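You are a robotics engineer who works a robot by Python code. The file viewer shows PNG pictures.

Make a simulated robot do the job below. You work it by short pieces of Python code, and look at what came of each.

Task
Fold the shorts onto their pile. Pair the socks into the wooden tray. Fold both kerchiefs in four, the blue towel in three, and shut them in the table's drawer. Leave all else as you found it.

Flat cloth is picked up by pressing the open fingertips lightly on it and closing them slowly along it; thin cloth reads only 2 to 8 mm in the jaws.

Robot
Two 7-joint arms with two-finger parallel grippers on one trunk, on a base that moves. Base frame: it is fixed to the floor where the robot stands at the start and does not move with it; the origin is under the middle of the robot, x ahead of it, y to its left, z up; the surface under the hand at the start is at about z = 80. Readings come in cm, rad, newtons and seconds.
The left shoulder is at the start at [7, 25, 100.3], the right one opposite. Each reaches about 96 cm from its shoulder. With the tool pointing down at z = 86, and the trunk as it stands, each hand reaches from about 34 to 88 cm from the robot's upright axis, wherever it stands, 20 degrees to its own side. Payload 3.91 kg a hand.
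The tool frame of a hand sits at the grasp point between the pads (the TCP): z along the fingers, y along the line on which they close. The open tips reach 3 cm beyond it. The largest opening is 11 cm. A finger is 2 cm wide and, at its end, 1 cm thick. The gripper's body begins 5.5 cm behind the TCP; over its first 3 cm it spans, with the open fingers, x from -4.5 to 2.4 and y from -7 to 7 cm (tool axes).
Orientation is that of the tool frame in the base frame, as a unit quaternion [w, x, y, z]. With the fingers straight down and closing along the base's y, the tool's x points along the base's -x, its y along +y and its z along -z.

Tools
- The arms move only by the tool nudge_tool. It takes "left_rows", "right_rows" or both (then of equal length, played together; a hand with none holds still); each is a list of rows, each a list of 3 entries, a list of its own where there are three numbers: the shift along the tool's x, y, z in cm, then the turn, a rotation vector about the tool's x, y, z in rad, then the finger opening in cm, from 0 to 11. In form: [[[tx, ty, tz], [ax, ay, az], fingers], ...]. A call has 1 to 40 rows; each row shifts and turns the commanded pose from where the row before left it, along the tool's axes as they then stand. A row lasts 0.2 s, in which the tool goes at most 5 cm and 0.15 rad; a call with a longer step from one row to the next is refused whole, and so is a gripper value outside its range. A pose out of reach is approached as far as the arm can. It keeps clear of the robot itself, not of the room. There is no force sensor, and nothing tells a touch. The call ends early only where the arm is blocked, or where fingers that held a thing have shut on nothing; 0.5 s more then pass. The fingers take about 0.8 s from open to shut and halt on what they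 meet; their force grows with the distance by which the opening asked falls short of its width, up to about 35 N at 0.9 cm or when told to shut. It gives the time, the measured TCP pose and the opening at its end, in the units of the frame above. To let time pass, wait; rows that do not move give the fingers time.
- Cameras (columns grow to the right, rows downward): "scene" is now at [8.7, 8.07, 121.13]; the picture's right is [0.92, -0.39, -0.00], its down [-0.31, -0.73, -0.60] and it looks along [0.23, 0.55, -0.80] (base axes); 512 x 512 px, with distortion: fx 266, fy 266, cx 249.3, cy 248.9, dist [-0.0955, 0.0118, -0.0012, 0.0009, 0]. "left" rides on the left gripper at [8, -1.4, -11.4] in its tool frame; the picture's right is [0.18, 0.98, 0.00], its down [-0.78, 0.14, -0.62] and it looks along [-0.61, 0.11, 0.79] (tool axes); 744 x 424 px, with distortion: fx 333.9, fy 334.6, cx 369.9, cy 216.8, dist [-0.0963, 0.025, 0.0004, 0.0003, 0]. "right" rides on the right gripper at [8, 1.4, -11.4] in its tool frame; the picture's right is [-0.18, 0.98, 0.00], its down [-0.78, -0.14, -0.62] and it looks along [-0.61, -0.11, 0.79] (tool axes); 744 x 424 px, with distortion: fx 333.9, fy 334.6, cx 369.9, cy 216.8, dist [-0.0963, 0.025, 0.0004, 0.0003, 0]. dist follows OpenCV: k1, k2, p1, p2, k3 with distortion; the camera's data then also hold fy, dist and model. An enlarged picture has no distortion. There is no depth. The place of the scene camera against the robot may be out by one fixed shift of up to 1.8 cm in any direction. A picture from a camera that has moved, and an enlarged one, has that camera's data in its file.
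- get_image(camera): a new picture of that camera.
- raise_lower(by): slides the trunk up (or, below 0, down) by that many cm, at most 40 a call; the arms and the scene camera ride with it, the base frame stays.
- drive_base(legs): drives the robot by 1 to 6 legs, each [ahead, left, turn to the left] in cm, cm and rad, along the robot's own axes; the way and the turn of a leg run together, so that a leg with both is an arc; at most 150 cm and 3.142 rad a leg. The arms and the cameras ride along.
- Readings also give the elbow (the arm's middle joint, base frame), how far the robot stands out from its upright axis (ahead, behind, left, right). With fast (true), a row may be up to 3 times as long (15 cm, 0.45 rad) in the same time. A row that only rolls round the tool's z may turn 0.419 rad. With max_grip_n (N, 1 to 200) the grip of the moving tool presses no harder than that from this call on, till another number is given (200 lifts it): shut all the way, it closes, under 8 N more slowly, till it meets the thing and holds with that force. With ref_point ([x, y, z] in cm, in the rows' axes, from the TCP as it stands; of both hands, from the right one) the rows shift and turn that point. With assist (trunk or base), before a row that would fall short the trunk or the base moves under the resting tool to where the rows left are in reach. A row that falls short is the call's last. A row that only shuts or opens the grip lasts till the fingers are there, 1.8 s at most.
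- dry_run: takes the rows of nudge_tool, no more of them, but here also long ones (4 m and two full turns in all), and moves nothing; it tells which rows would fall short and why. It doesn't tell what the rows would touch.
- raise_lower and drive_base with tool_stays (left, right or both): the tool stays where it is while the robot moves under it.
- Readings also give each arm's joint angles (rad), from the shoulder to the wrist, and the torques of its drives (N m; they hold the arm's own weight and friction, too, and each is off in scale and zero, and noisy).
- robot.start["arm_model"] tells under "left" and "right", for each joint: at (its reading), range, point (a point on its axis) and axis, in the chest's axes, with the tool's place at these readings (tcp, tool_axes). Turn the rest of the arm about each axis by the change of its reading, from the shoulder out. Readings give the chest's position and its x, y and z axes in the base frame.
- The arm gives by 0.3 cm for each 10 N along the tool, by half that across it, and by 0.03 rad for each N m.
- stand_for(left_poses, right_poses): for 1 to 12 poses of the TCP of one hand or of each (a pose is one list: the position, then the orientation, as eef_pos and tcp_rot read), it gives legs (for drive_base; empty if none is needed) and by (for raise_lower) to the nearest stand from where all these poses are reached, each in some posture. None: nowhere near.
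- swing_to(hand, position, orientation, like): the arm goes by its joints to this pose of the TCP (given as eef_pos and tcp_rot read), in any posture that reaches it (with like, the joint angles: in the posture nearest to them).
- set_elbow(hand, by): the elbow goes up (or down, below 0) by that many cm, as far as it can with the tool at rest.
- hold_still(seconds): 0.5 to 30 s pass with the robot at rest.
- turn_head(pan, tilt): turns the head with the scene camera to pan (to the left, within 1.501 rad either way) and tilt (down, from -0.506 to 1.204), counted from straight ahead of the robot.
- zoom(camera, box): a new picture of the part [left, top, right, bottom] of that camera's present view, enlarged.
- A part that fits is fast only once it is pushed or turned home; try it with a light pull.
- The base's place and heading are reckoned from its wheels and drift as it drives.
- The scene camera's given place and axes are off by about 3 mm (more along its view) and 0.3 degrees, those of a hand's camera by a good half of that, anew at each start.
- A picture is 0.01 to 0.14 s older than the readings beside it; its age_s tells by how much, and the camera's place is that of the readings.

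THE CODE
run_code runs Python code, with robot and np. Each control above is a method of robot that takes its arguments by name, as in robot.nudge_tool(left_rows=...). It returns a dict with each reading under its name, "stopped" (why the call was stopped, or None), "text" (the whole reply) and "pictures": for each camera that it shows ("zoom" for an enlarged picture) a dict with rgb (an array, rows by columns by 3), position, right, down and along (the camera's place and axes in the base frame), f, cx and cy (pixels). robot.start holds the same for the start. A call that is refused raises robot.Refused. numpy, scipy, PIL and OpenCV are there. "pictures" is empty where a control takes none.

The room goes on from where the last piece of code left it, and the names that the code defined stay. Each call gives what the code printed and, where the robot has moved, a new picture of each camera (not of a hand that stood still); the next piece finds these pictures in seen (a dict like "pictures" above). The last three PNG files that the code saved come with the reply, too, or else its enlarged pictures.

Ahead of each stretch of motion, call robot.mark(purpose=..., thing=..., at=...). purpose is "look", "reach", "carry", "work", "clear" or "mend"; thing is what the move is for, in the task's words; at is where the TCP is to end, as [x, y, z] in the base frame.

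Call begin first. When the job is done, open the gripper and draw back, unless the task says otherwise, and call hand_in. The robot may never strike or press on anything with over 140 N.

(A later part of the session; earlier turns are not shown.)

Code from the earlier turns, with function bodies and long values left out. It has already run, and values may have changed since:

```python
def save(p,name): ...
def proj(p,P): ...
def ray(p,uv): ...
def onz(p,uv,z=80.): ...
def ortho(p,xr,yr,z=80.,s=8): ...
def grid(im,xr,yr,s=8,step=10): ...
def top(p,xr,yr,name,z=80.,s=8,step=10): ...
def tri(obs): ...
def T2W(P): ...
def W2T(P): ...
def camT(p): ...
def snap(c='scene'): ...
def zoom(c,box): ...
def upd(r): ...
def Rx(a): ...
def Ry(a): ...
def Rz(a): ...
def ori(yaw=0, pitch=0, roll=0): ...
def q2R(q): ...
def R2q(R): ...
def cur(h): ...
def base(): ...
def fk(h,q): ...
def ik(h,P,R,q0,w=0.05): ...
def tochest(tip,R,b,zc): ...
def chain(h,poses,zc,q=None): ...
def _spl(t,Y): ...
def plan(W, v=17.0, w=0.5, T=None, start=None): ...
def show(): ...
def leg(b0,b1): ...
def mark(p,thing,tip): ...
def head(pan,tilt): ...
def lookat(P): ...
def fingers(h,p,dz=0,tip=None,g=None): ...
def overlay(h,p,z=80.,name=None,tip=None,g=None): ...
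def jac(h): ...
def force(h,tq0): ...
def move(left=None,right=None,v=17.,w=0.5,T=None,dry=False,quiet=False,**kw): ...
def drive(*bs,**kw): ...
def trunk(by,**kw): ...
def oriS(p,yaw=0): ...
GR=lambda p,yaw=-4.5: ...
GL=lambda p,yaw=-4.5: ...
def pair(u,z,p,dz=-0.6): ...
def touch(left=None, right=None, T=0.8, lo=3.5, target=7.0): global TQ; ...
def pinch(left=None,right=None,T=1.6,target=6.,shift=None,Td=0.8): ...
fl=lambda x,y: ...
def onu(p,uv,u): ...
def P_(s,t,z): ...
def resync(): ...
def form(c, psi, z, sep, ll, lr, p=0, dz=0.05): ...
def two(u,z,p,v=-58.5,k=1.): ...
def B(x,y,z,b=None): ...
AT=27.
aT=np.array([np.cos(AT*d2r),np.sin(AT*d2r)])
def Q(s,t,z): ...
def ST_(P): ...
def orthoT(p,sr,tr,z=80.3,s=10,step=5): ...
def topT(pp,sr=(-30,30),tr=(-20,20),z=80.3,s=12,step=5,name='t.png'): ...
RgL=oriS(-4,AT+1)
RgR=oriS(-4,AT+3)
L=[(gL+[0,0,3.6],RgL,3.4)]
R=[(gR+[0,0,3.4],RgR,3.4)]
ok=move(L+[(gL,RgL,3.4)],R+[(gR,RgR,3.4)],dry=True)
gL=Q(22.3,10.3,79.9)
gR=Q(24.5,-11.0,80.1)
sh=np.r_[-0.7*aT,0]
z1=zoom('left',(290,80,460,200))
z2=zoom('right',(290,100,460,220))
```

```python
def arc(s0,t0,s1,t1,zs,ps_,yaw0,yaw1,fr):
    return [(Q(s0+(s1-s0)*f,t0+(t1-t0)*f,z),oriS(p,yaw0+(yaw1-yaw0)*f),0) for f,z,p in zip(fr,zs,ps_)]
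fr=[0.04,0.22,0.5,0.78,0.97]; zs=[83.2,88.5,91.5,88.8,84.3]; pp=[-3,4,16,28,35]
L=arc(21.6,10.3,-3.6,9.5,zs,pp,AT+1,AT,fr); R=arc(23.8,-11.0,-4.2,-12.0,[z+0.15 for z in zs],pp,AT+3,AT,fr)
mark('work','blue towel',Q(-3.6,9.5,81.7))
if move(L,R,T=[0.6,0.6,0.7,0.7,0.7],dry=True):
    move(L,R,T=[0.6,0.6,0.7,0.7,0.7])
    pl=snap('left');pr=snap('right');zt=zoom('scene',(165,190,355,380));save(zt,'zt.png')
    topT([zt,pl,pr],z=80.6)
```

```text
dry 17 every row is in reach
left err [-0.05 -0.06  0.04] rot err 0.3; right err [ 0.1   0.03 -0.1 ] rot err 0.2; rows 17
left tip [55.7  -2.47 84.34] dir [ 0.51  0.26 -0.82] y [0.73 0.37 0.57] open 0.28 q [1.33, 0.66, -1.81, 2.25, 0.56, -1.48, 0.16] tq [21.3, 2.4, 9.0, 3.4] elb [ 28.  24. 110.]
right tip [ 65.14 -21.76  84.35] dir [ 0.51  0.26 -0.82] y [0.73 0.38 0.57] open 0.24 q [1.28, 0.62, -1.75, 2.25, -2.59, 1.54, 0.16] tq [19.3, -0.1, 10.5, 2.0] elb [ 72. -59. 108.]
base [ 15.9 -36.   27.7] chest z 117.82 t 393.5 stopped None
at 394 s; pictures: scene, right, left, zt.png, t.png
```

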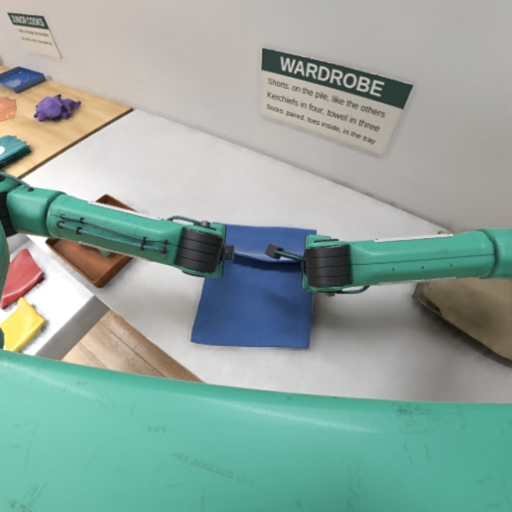

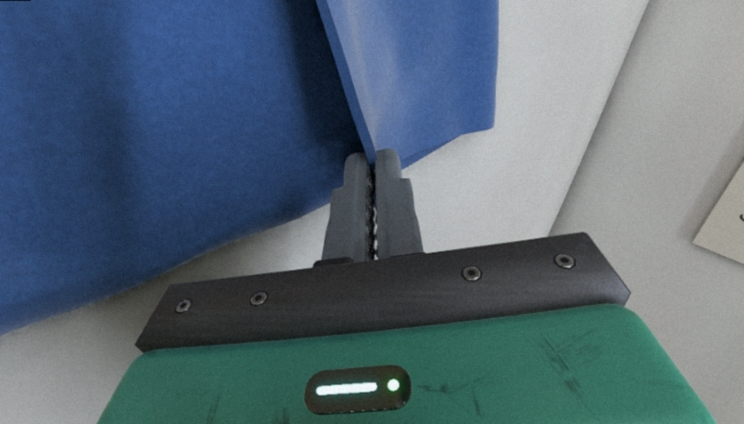

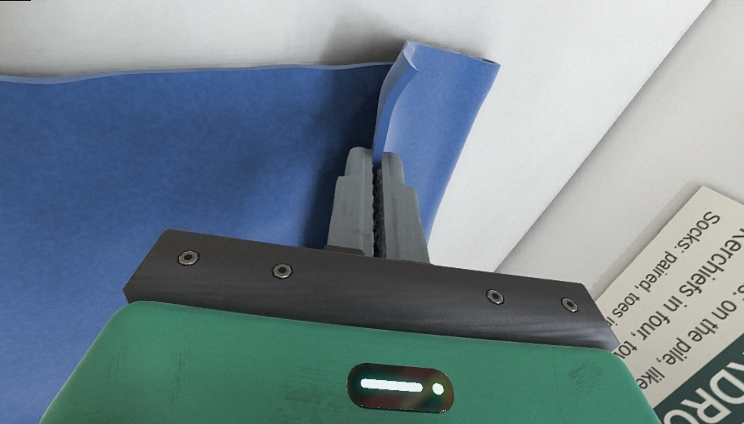

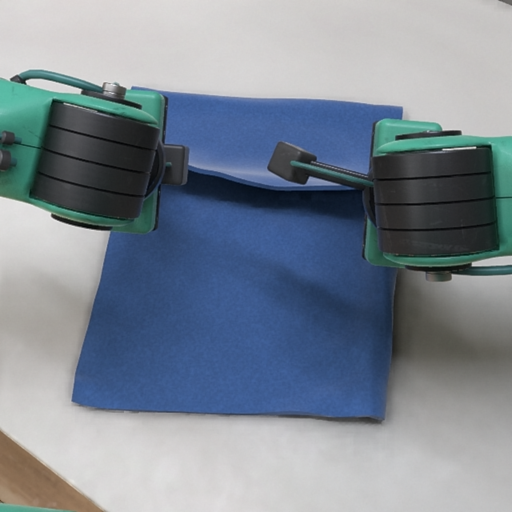

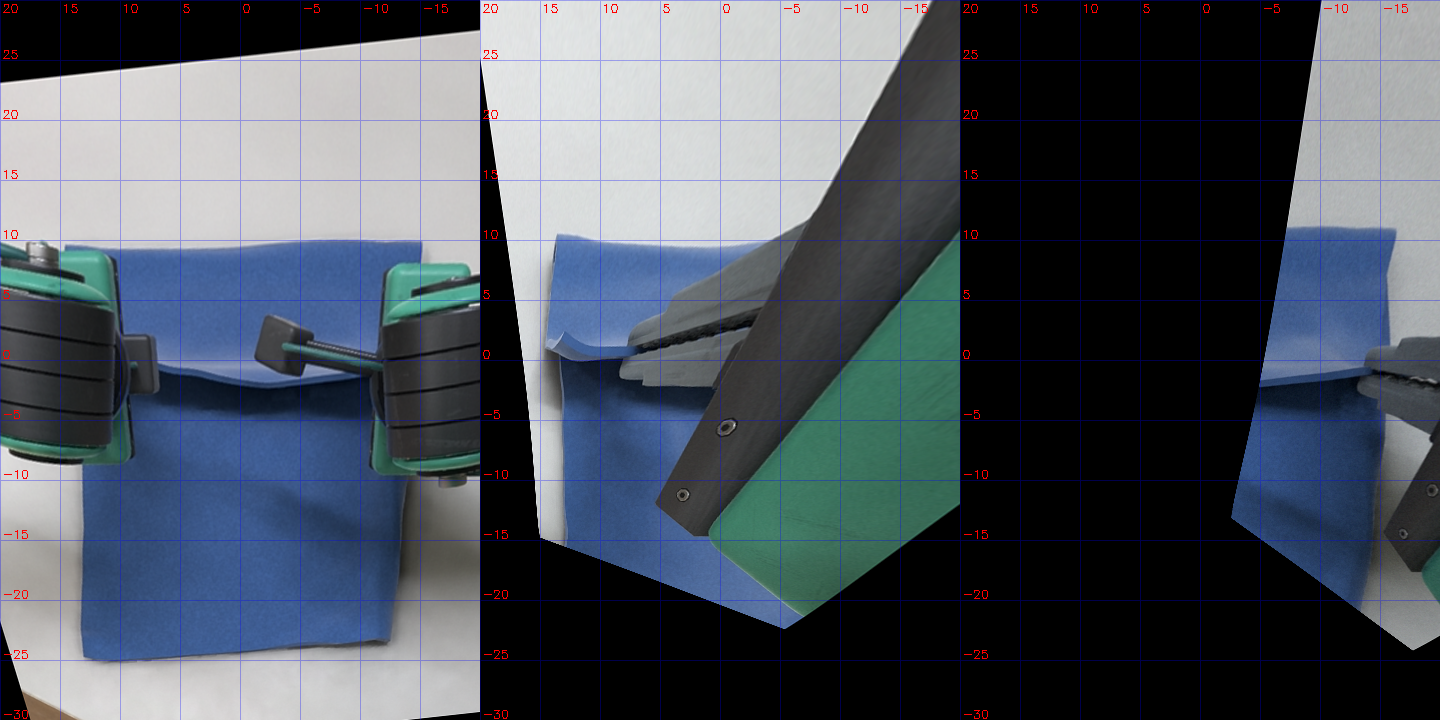

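```python
Rf=oriS(40,AT); zf=Rf[:,2]
eL=Q(-5.2,9.5,81.6); eR=Q(-5.6,-12.0,81.8)
mark('work','blue towel',eL)
L=[(Q(-4.3,9.5,82.6),oriS(38,AT),0),(eL,Rf,0)]; R=[(Q(-4.8,-12.0,82.8),oriS(38,AT),0),(eR,Rf,0)]
if move(L,R,T=[0.5,0.5],dry=True):
    move(L,R,T=[0.5,0.5],quiet=True)
    pl=snap('left');pr=snap('right');zt=zoom('scene',(165,190,355,380))
    topT([zt,pl,pr],z=80.6); show()
```

```text
dry 5 every row is in reach
left tip [53.61 -3.53 81.54] dir [ 0.57  0.29 -0.77] y [0.69 0.35 0.64] open 0.28 q [1.25, 0.64, -1.88, 2.28, 0.35, -1.52, 0.24] tq [19.7, 2.1, 8.1, 4.2] elb [ 28.  24. 107.]
right tip [ 63.07 -22.79  81.75] dir [ 0.57  0.3  -0.77] y [0.68 0.35 0.64] open 0.24 q [1.2, 0.6, -1.84, 2.28, -2.8, 1.59, 0.24] tq [18.8, 0.2, 9.0, 4.1] elb [ 71. -59. 105.]
base [ 15.9 -36.   27.7] chest z 117.82 t 395.0 stopped None
at 395 s; pictures: scene, right, left, t.png
```

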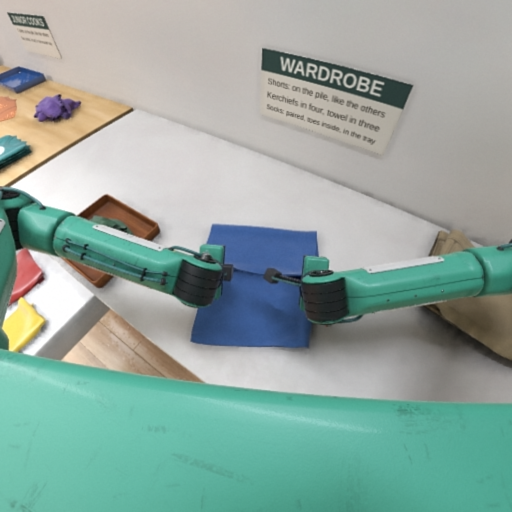

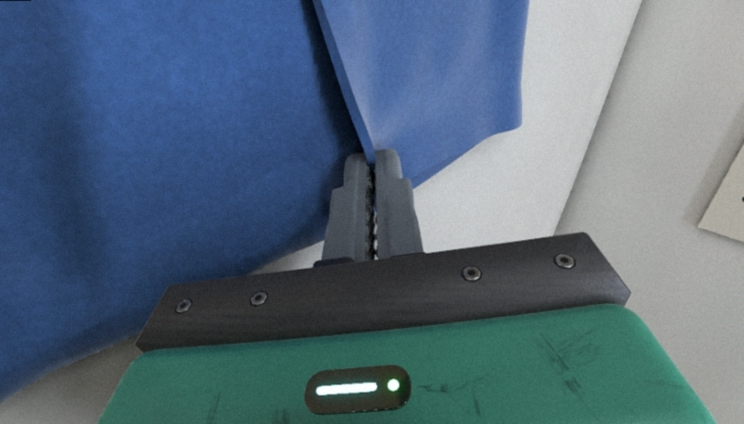

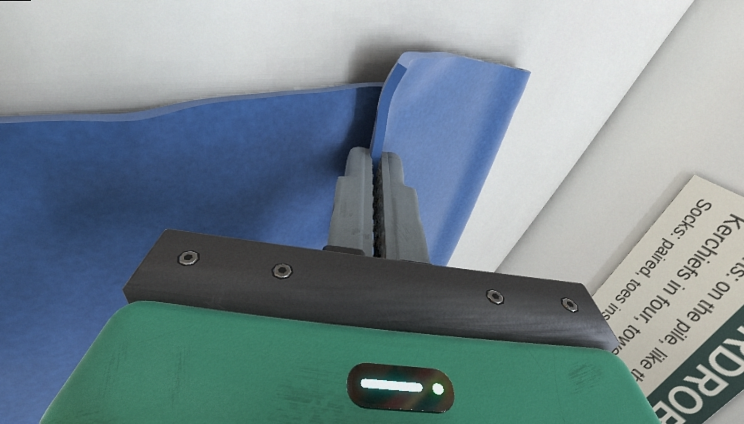

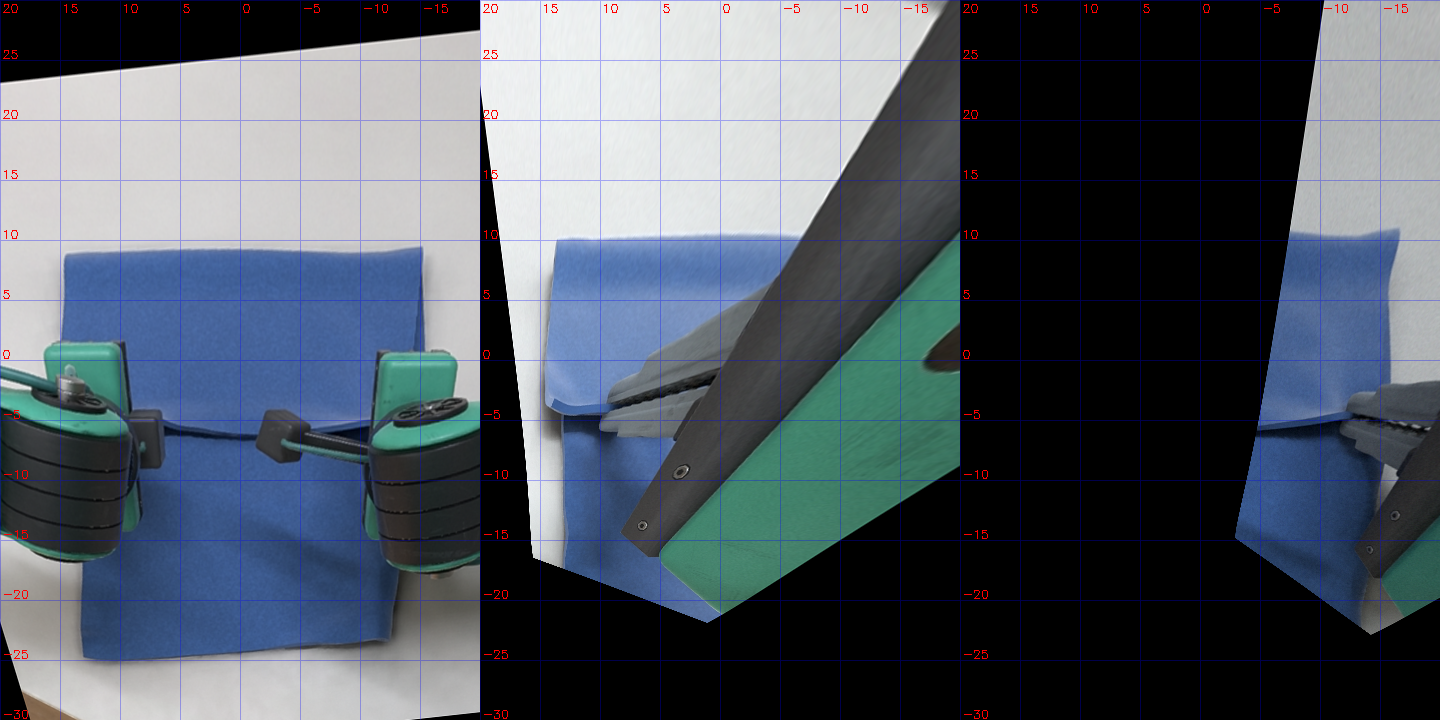

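```python
eL=Q(-5.6,8.4,81.6); eR=Q(-5.9,-13.1,81.8)
gL=Q(-24.0,10.8,80.2); gR=Q(-23.4,-10.0,80.4)
RgL=oriS(4,AT+1); RgR=oriS(4,AT+1)
back=np.r_[-aT,0]
L1=[(eL,Rf,0),(eL+[0,0,0.3],Rf,1.6)]; R1=[(eR,Rf,0),(eR+[0,0,0.3],Rf,1.6)]
L2=[(eL+2.2*back+[0,0,1.6],Rf,1.6),(Q(-14,9.5,86),oriS(24,AT),2.6),(gL+[0,0,3.8],RgL,3.4)]
R2=[(eR+2.2*back+[0,0,1.6],Rf,1.6),(Q(-14,-11.8,86),oriS(24,AT),2.6),(gR+[0,0,3.8],RgR,3.4)]
if move(L1+L2+[(gL,RgL,3.4)],R1+R2+[(gR,RgR,3.4)],T=[0.5,0.6,0.5,0.7,0.9,0.5],dry=True):
    mark('work','blue towel',eL)
    move(L1,R1,T=[0.5,0.6],quiet=True)
    mark('reach','blue towel',gL)
    move(L2,R2,T=[0.5,0.7,0.9])
    pl=snap('left');pr=snap('right');zt=zoom('scene',(165,190,355,380));save(zt,'zt.png')
    topT([zt,pl,pr],z=80.4,sr=(-30,15),s=14)
```

```text
dry 19 left hand would fall short: row 15 (row 15: joint 4 at its end (1 is at the shoulder); short by 2.3 cm and 0.07 rad; another posture of the arm reaches the last pose; with assist the robot looks for a place from which the rows are in reach)
at 395 s; pictures: scene
```

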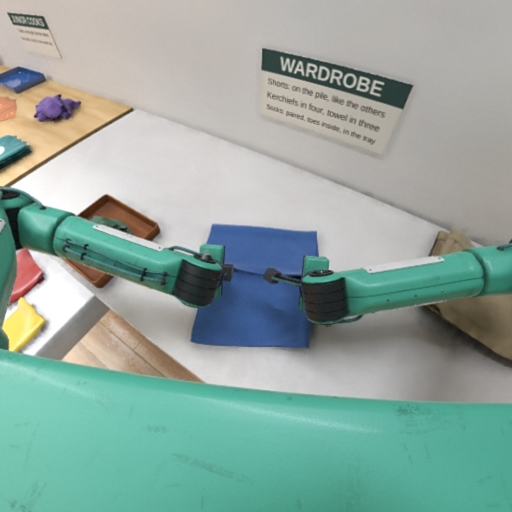

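```python
mark('work','blue towel',eL)
move(L1,R1,T=[0.5,0.6],quiet=True)
mark('clear','blue towel',eL+2.5*back+[0,0,7.5])
move([(eL+2.5*back+[0,0,1.4],Rf,1.6)],[(eR+2.5*back+[0,0,1.4],Rf,1.6)],T=[0.6],quiet=True)
trunk(6.4); resync()
L2=[(Q(-16,9.8,88),oriS(18,AT),2.8),(gL+[0,0,3.8],RgL,3.4)]
R2=[(Q(-16,-11.5,88),oriS(18,AT),2.8),(gR+[0,0,3.8],RgR,3.4)]
if move(L2+[(gL,RgL,3.4)],R2+[(gR,RgR,3.4)],T=[0.8,0.8,0.5],dry=True):
    mark('reach','blue towel',gL)
    move(L2,R2,T=[0.8,0.8])
pl=snap('left');pr=snap('right');zt=zoom('scene',(165,190,355,380));save(zt,'zt.png')
topT([zt,pl,pr],z=80.4,sr=(-30,15),s=14)
```

```text
left tip [51.6  -5.8  89.34] dir [ 0.57  0.29 -0.77] y [0.68 0.35 0.64] open 1.57 q [1.25, 0.6, -1.89, 2.36, 0.35, -1.63, 0.29] tq [19.7, 2.6, 8.0, 4.9] elb [ 29.  23. 113.]
right tip [ 61.16 -25.1   89.46] dir [ 0.57  0.29 -0.77] y [0.68 0.35 0.64] open 1.57 q [1.21, 0.63, -1.86, 2.37, -2.81, 1.65, 0.27] tq [17.1, 0.7, 8.8, 4.2] elb [ 71. -60. 112.]
base [ 15.9 -36.   27.7] chest z 124.17 t 398.6 stopped None
dry 11 every row is in reach
left err [-0.07  0.1  -0.  ] rot err 0.5; right err [-0.02  0.04  0.03] rot err 0.3; rows 8
left tip [ 36.24 -10.77  84.  ] dir [ 0.07  0.03 -1.  ] y [0.88 0.46 0.07] open 3.46 q [1.13, 0.7, -1.86, 2.45, 0.84, -1.51, 0.27] tq [17.2, 3.5, 6.6, 5.6] elb [ 25.  24. 110.]
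right tip [ 46.27 -29.09  84.23] dir [ 0.07  0.03 -1.  ] y [0.88 0.46 0.07] open 3.53 q [1.05, 0.53, -1.75, 2.37, -2.27, 1.62, 0.3] tq [15.8, 0.4, 8.4, 4.8] elb [ 70. -57. 106.]
base [ 15.9 -36.   27.7] chest z 124.24 t 401.0 stopped None
at 401 s; pictures: scene, right, left, zt.png, t.png
```

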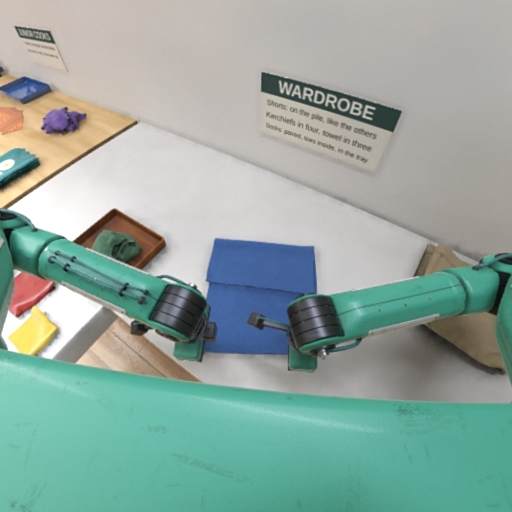

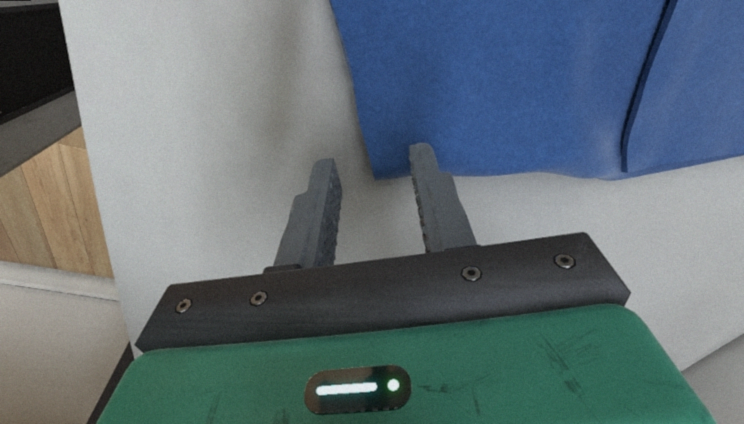

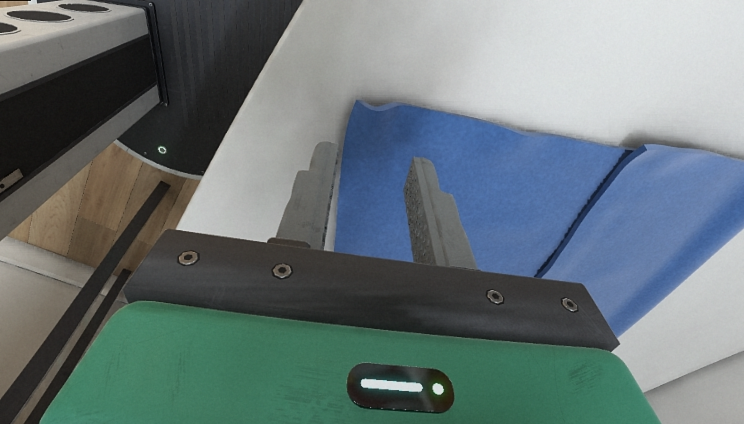

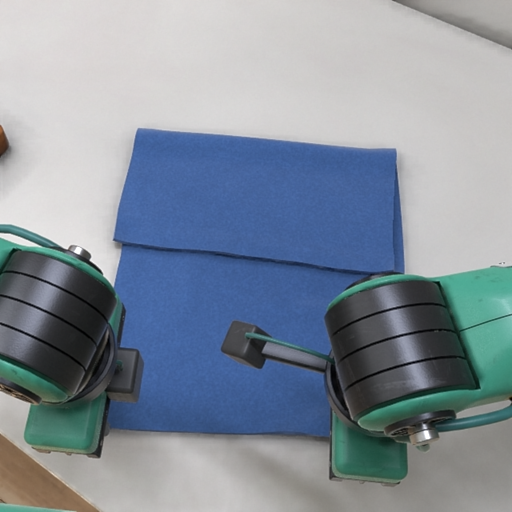

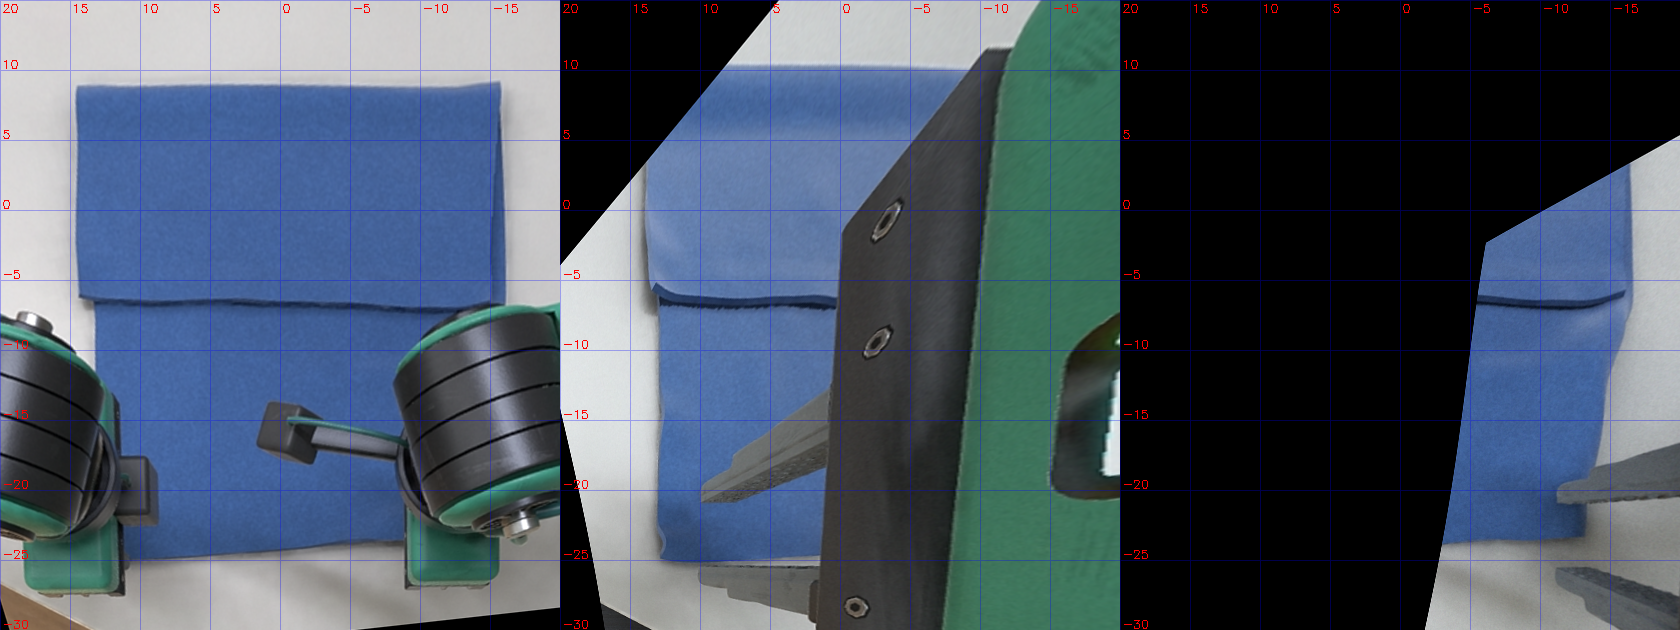

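```python
z1=zoom('right',(330,90,680,240));save(z1,'z1.png')
z2=zoom('left',(310,70,470,170));save(z2,'z2.png')
topT([pl,pr],sr=(-30,-4),tr=(-18,18),s=20,step=2,z=80.5)
```

```text
at 401 s; pictures: z1.png, z2.png, t.png
```

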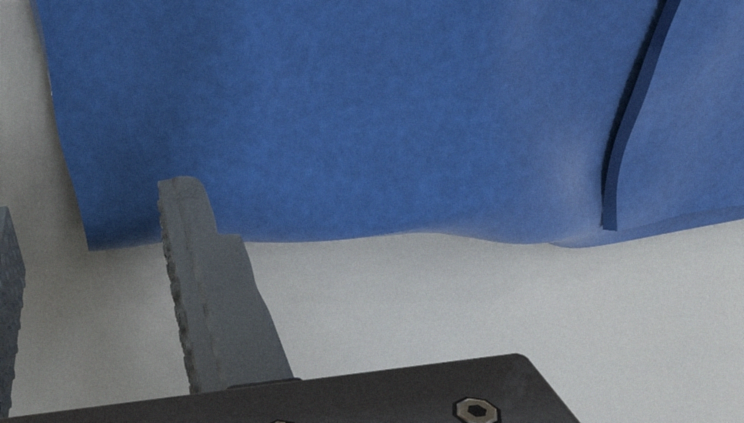

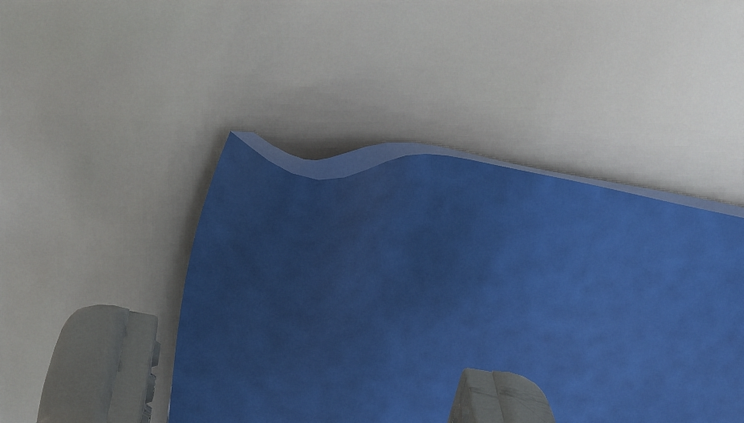

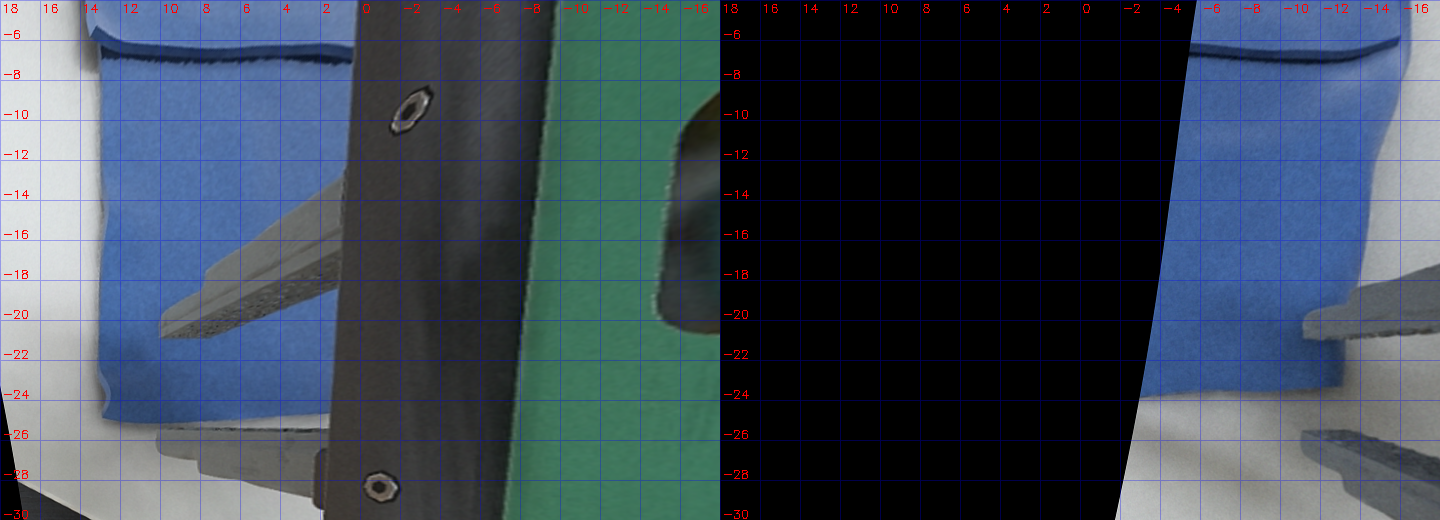

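```python
gL=Q(-24.15,10.6,79.92); gR=Q(-22.55,-10.4,80.12)
RgL=oriS(4,AT+1.5); RgR=oriS(4,AT+3)
mark('reach','blue towel',gL)
sh=np.r_[0.7*aT,0]
pinch((gL,RgL,3.4),(gR,RgR,3.4),T=1.6,target=7,shift={'left':sh,'right':sh})
z1=zoom('left',(290,80,460,200));save(z1,'z1.png')
z2=zoom('right',(290,100,460,220));save(z2,'z2.png')
```

```text
touch F {'left': 7.7, 'right': 6.4} z {'left': np.float64(80.21), 'right': np.float64(80.42)} give {'left': np.float64(0.29), 'right': np.float64(0.3)}
left err [-0.18 -0.05  0.32] rot err 0.4; right err [-0.13  0.02  0.38] rot err 0.4; rows 11
left tip [ 36.71 -10.86  80.24] dir [ 0.06  0.03 -1.  ] y [0.88 0.47 0.07] open 0.56 q [1.07, 0.68, -1.89, 2.37, 0.77, -1.46, 0.25] tq [15.3, 4.2, 5.0, 3.0] elb [ 24.  23. 108.]
right tip [ 47.72 -28.77  80.5 ] dir [ 0.06  0.04 -1.  ] y [0.87 0.49 0.08] open 0.8 q [1.03, 0.56, -1.8, 2.29, -2.33, 1.52, 0.2] tq [13.0, 1.9, 5.8, 2.0] elb [ 69. -58. 106.]
base [ 15.9 -36.   27.7] chest z 124.33 t 414.2 stopped None
F [8.8, 11.6]
at 414 s; pictures: scene, right, left, z1.png, z2.png
```

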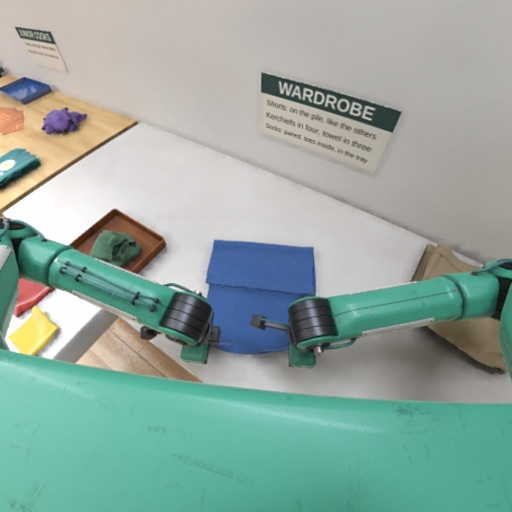

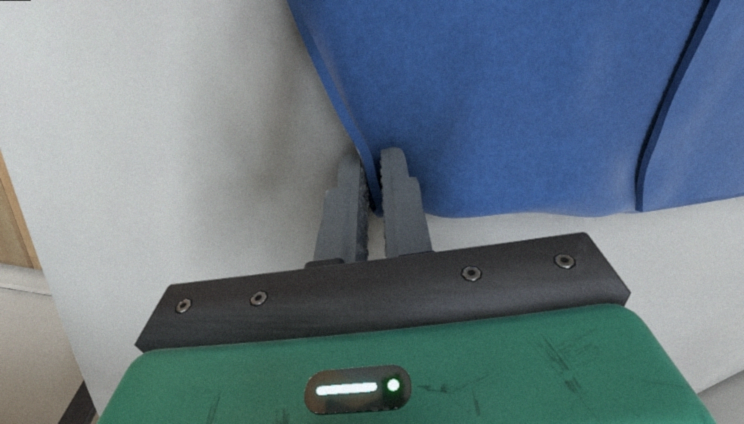

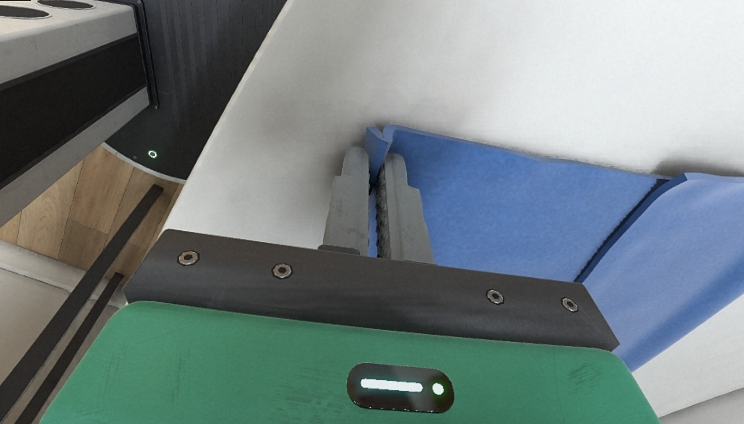

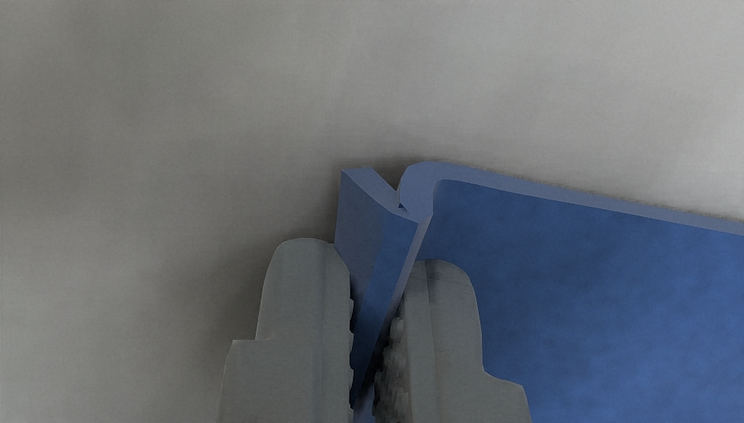

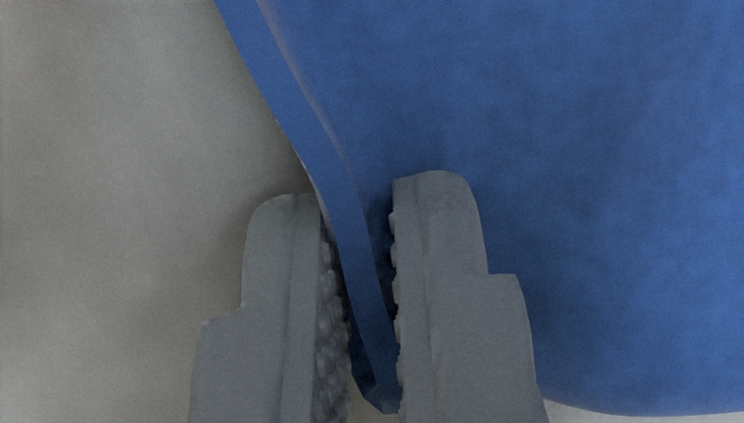

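```python
fr=[0.04,0.22,0.5,0.78,0.96]; zs=[83.2,88.5,91.7,89.2,84.8]; pp=[2,-5,-16,-27,-34]
L=arc(-23.45,10.6,5.0,10.7,zs,pp,AT+1.5,AT,fr); R=arc(-21.85,-10.4,5.0,-10.9,[z+0.15 for z in zs],pp,AT+3,AT,fr)
mark('work','blue towel',Q(5.5,10.7,82))
Rf=oriS(-38,AT)
if move(L+[(Q(6.5,10.7,82),Rf,0)],R+[(Q(6.5,-10.9,82.2),Rf,0)],T=[0.6,0.6,0.7,0.7,0.7,0.6],dry=True):
    move(L,R,T=[0.6,0.6,0.7,0.7,0.7])
    pl=snap('left');pr=snap('right');zt=zoom('scene',(165,190,355,380));save(zt,'zt.png')
    topT([zt,pl,pr],z=80.8,sr=(-20,20),s=14)
```

```text
dry 20 every row is in reach
left err [ 0.03 -0.08  0.05] rot err 0.3; right err [-0.03  0.03  0.08] rot err 0.4; rows 17
left tip [61.21  1.6  84.85] dir [-0.49 -0.26 -0.83] y [ 0.74  0.38 -0.56] open 0.56 q [1.26, 0.36, -1.6, 1.15, 1.78, -1.74, -0.78] tq [28.7, 2.5, 8.4, 1.2] elb [ 37.  17. 113.]
right tip [ 71.01 -17.48  85.03] dir [-0.5  -0.25 -0.83] y [ 0.74  0.38 -0.55] open 0.32 q [1.22, 0.3, -1.5, 1.12, -1.42, 1.78, -0.71] tq [26.3, 0.8, 8.8, 0.5] elb [ 71. -47. 111.]
base [ 15.9 -36.   27.6] chest z 124.3 t 418.1 stopped None
at 418 s; pictures: scene, right, left, zt.png, t.png
```

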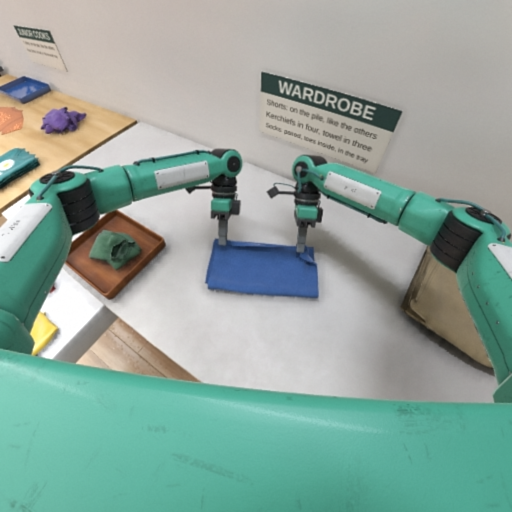

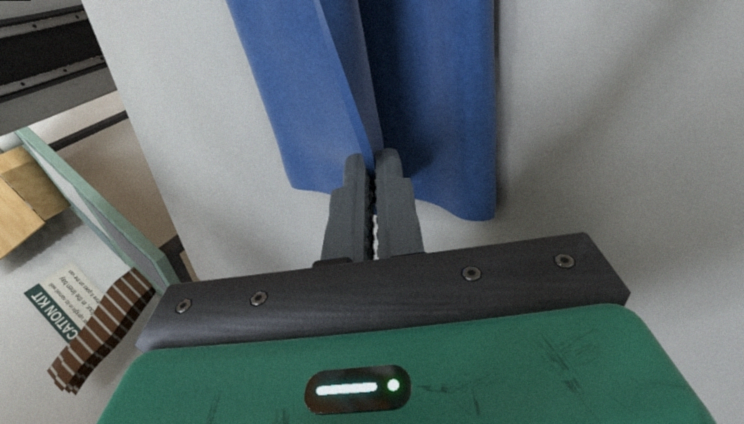

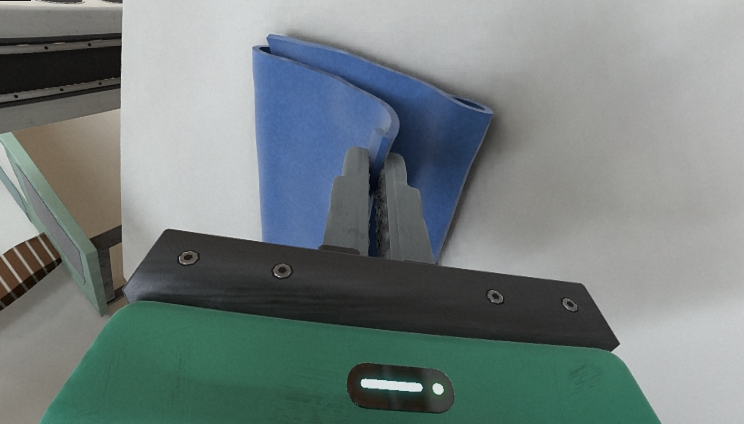

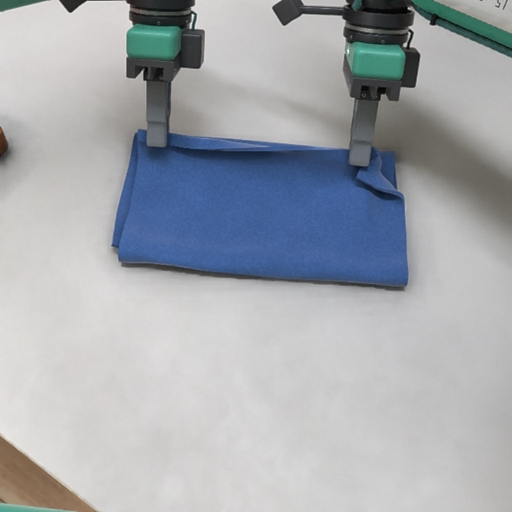

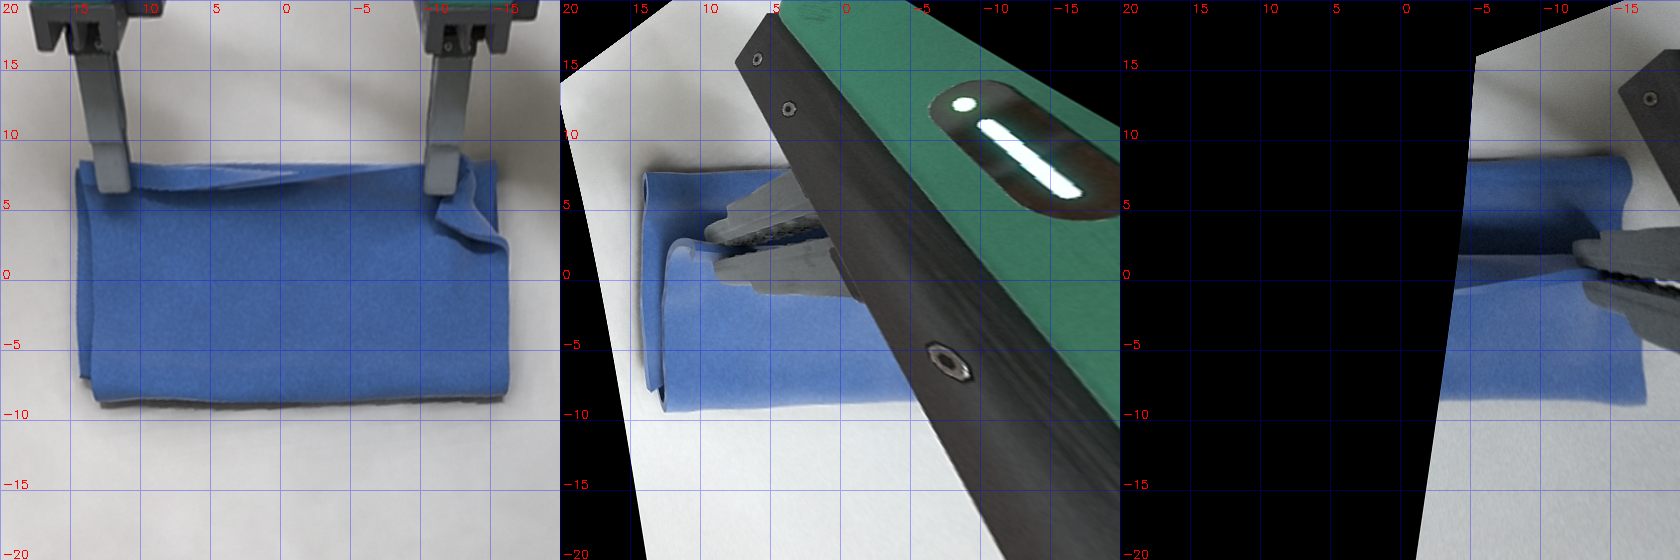

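```python
z1=zoom('scene',(280,228,330,278));save(z1,'z1.png')
z2=zoom('scene',(203,220,263,280));save(z2,'z2.png')
z3=zoom('right',(270,60,510,240));save(z3,'z3.png')
```

```text
at 418 s; pictures: z1.png, z2.png, z3.png
```

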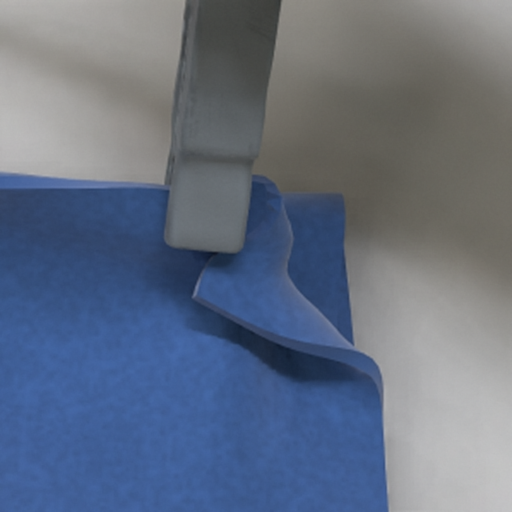

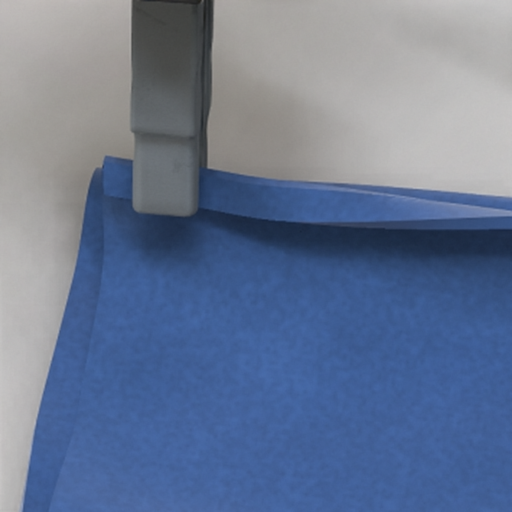

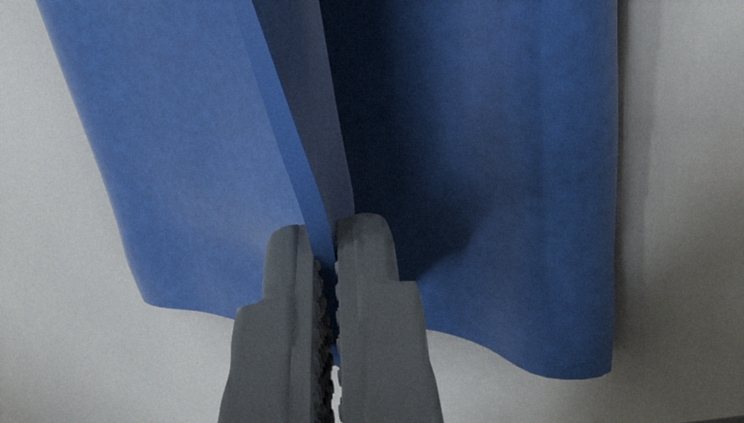

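```python
RfL=oriS(-42,AT); RfR=oriS(-42,AT+20)
eL=Q(5.5,11.5,82.3); eR=Q(5.6,-10.5,82.5)
mark('work','blue towel',eL)
L=[(Q(4.9,11.2,83.3),oriS(-39,AT),0),(eL,RfL,0)]; R=[(Q(5.0,-10.7,83.5),oriS(-39,AT+12),0),(eR,RfR,0)]
if move(L,R,T=[0.6,0.6],dry=True):
    move(L,R,T=[0.6,0.6])
    pl=snap('left');pr=snap('right');zt=zoom('scene',(195,200,335,340));save(zt,'zt.png')
    topT([zt,pl,pr],z=81,sr=(-20,20),s=14)
```

```text
dry 6 every row is in reach
left err [ 0.05 -0.15  0.11] rot err 0.5; right err [-0.02  0.16  0.17] rot err 0.8; rows 6
left tip [62.33  3.   82.41] dir [-0.59 -0.3  -0.74] y [ 0.67  0.33 -0.67] open 0.56 q [1.23, 0.24, -1.61, 0.84, 1.82, -1.85, -0.95] tq [29.8, 3.6, 6.3, 0.3] elb [ 40.  13. 111.]
right tip [ 72.34 -16.26  82.67] dir [-0.46 -0.48 -0.75] y [ 0.52  0.54 -0.67] open 0.32 q [1.25, 0.06, -1.69, 0.74, -1.42, 1.92, -1.17] tq [29.4, 0.5, 5.9, -1.9] elb [ 68. -38. 111.]
base [ 15.9 -36.   27.6] chest z 124.29 t 419.6 stopped None
at 420 s; pictures: scene, right, left, zt.png, t.png
```

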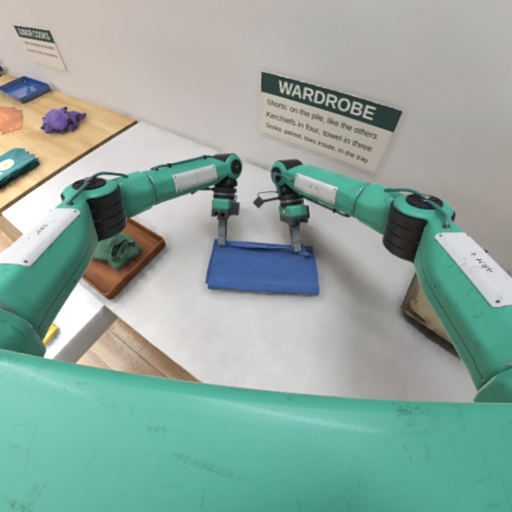

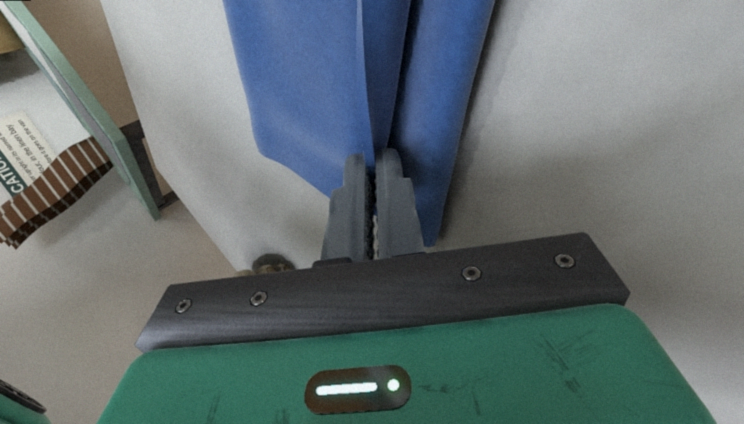

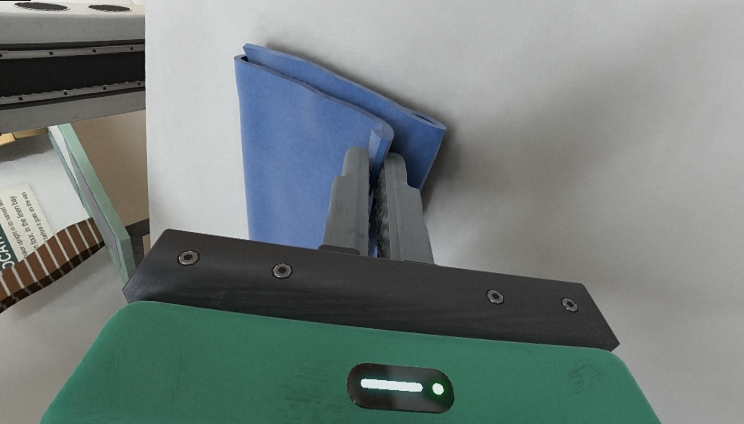

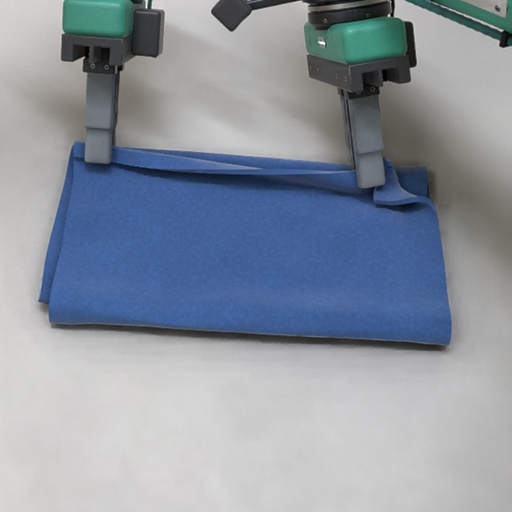

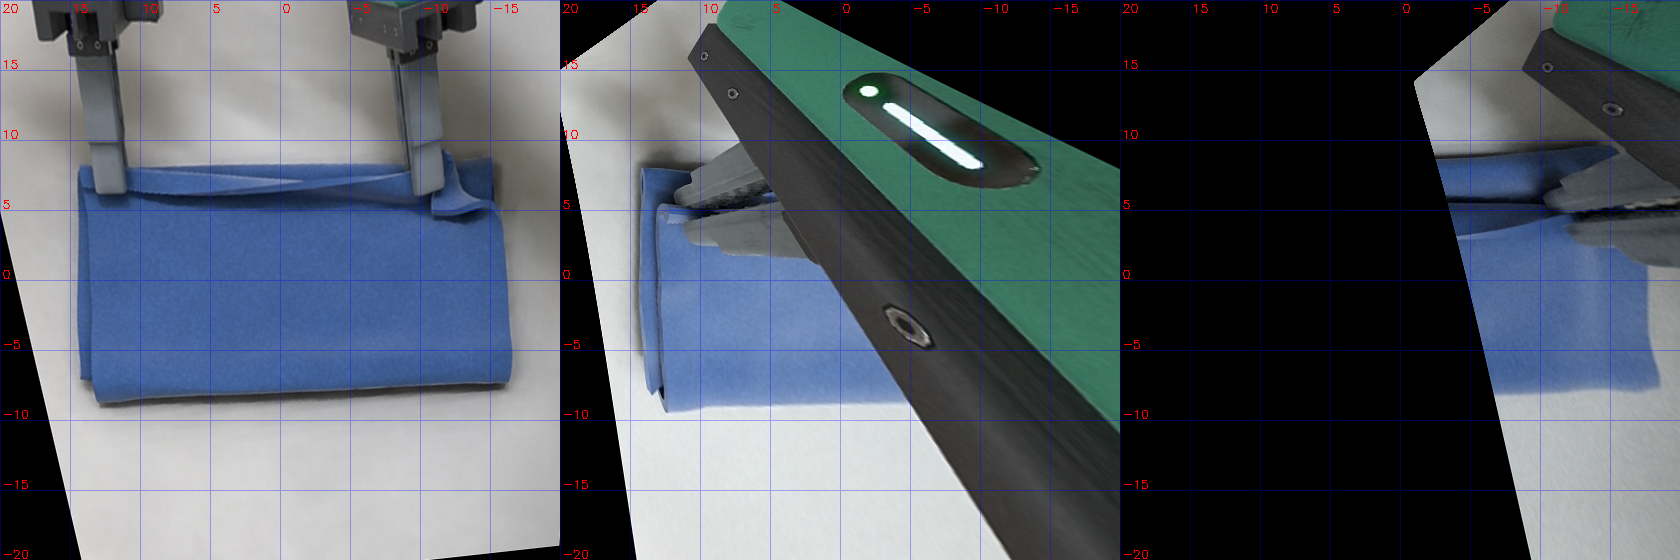

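```python
mark('clear','blue towel',Q(9,11.5,87))
L=[(Q(5.8,11.5,82.6),oriS(-36,AT),1.7),(Q(7.6,11.5,82.3),oriS(-20,AT),2.0),(Q(10.2,11.5,82.5),oriS(-10,AT),2.0),(Q(9.5,12.5,87.5),oriS(-5,AT),2.0)]
R=[(Q(5.7,-10.5,82.8),oriS(-36,AT+18),1.7),(Q(7.6,-10.8,82.5),oriS(-20,AT+14),2.0),(Q(10.2,-11.3,82.7),oriS(-10,AT+10),2.0),(Q(9.5,-12.5,87.5),oriS(-5,AT+5),2.0)]
if move(L,R,T=[0.6,0.6,0.6,0.6],dry=True):
    move(L,R,T=[0.6,0.6,0.6,0.6])
    pl=snap('left');pr=snap('right');zt=zoom('scene',(195,200,335,340));save(zt,'zt.png')
    topT([zt,pl,pr],z=81,sr=(-20,20),s=14)
```

```text
dry 12 every row is in reach
left err [ 0.03 -0.04  0.04] rot err 0.5; right err [ 0.03 -0.05  0.15] rot err 0.2; rows 12
left tip [65.42  5.81 87.54] dir [-0.08 -0.04 -1.  ] y [ 0.89  0.44 -0.09] open 1.99 q [1.37, 0.51, -1.64, 1.45, 1.48, -1.43, -0.64] tq [28.6, 1.6, 10.4, 1.8] elb [ 34.  21. 117.]
right tip [ 76.77 -16.48  87.65] dir [-0.07 -0.05 -1.  ] y [ 0.85  0.53 -0.08] open 2.03 q [1.36, 0.44, -1.62, 1.43, -1.68, 1.46, -0.65] tq [26.6, -0.9, 10.7, 1.4] elb [ 73. -52. 116.]
base [ 15.9 -36.   27.7] chest z 124.27 t 422.6 stopped None
at 423 s; pictures: scene, right, left, zt.png, t.png
```

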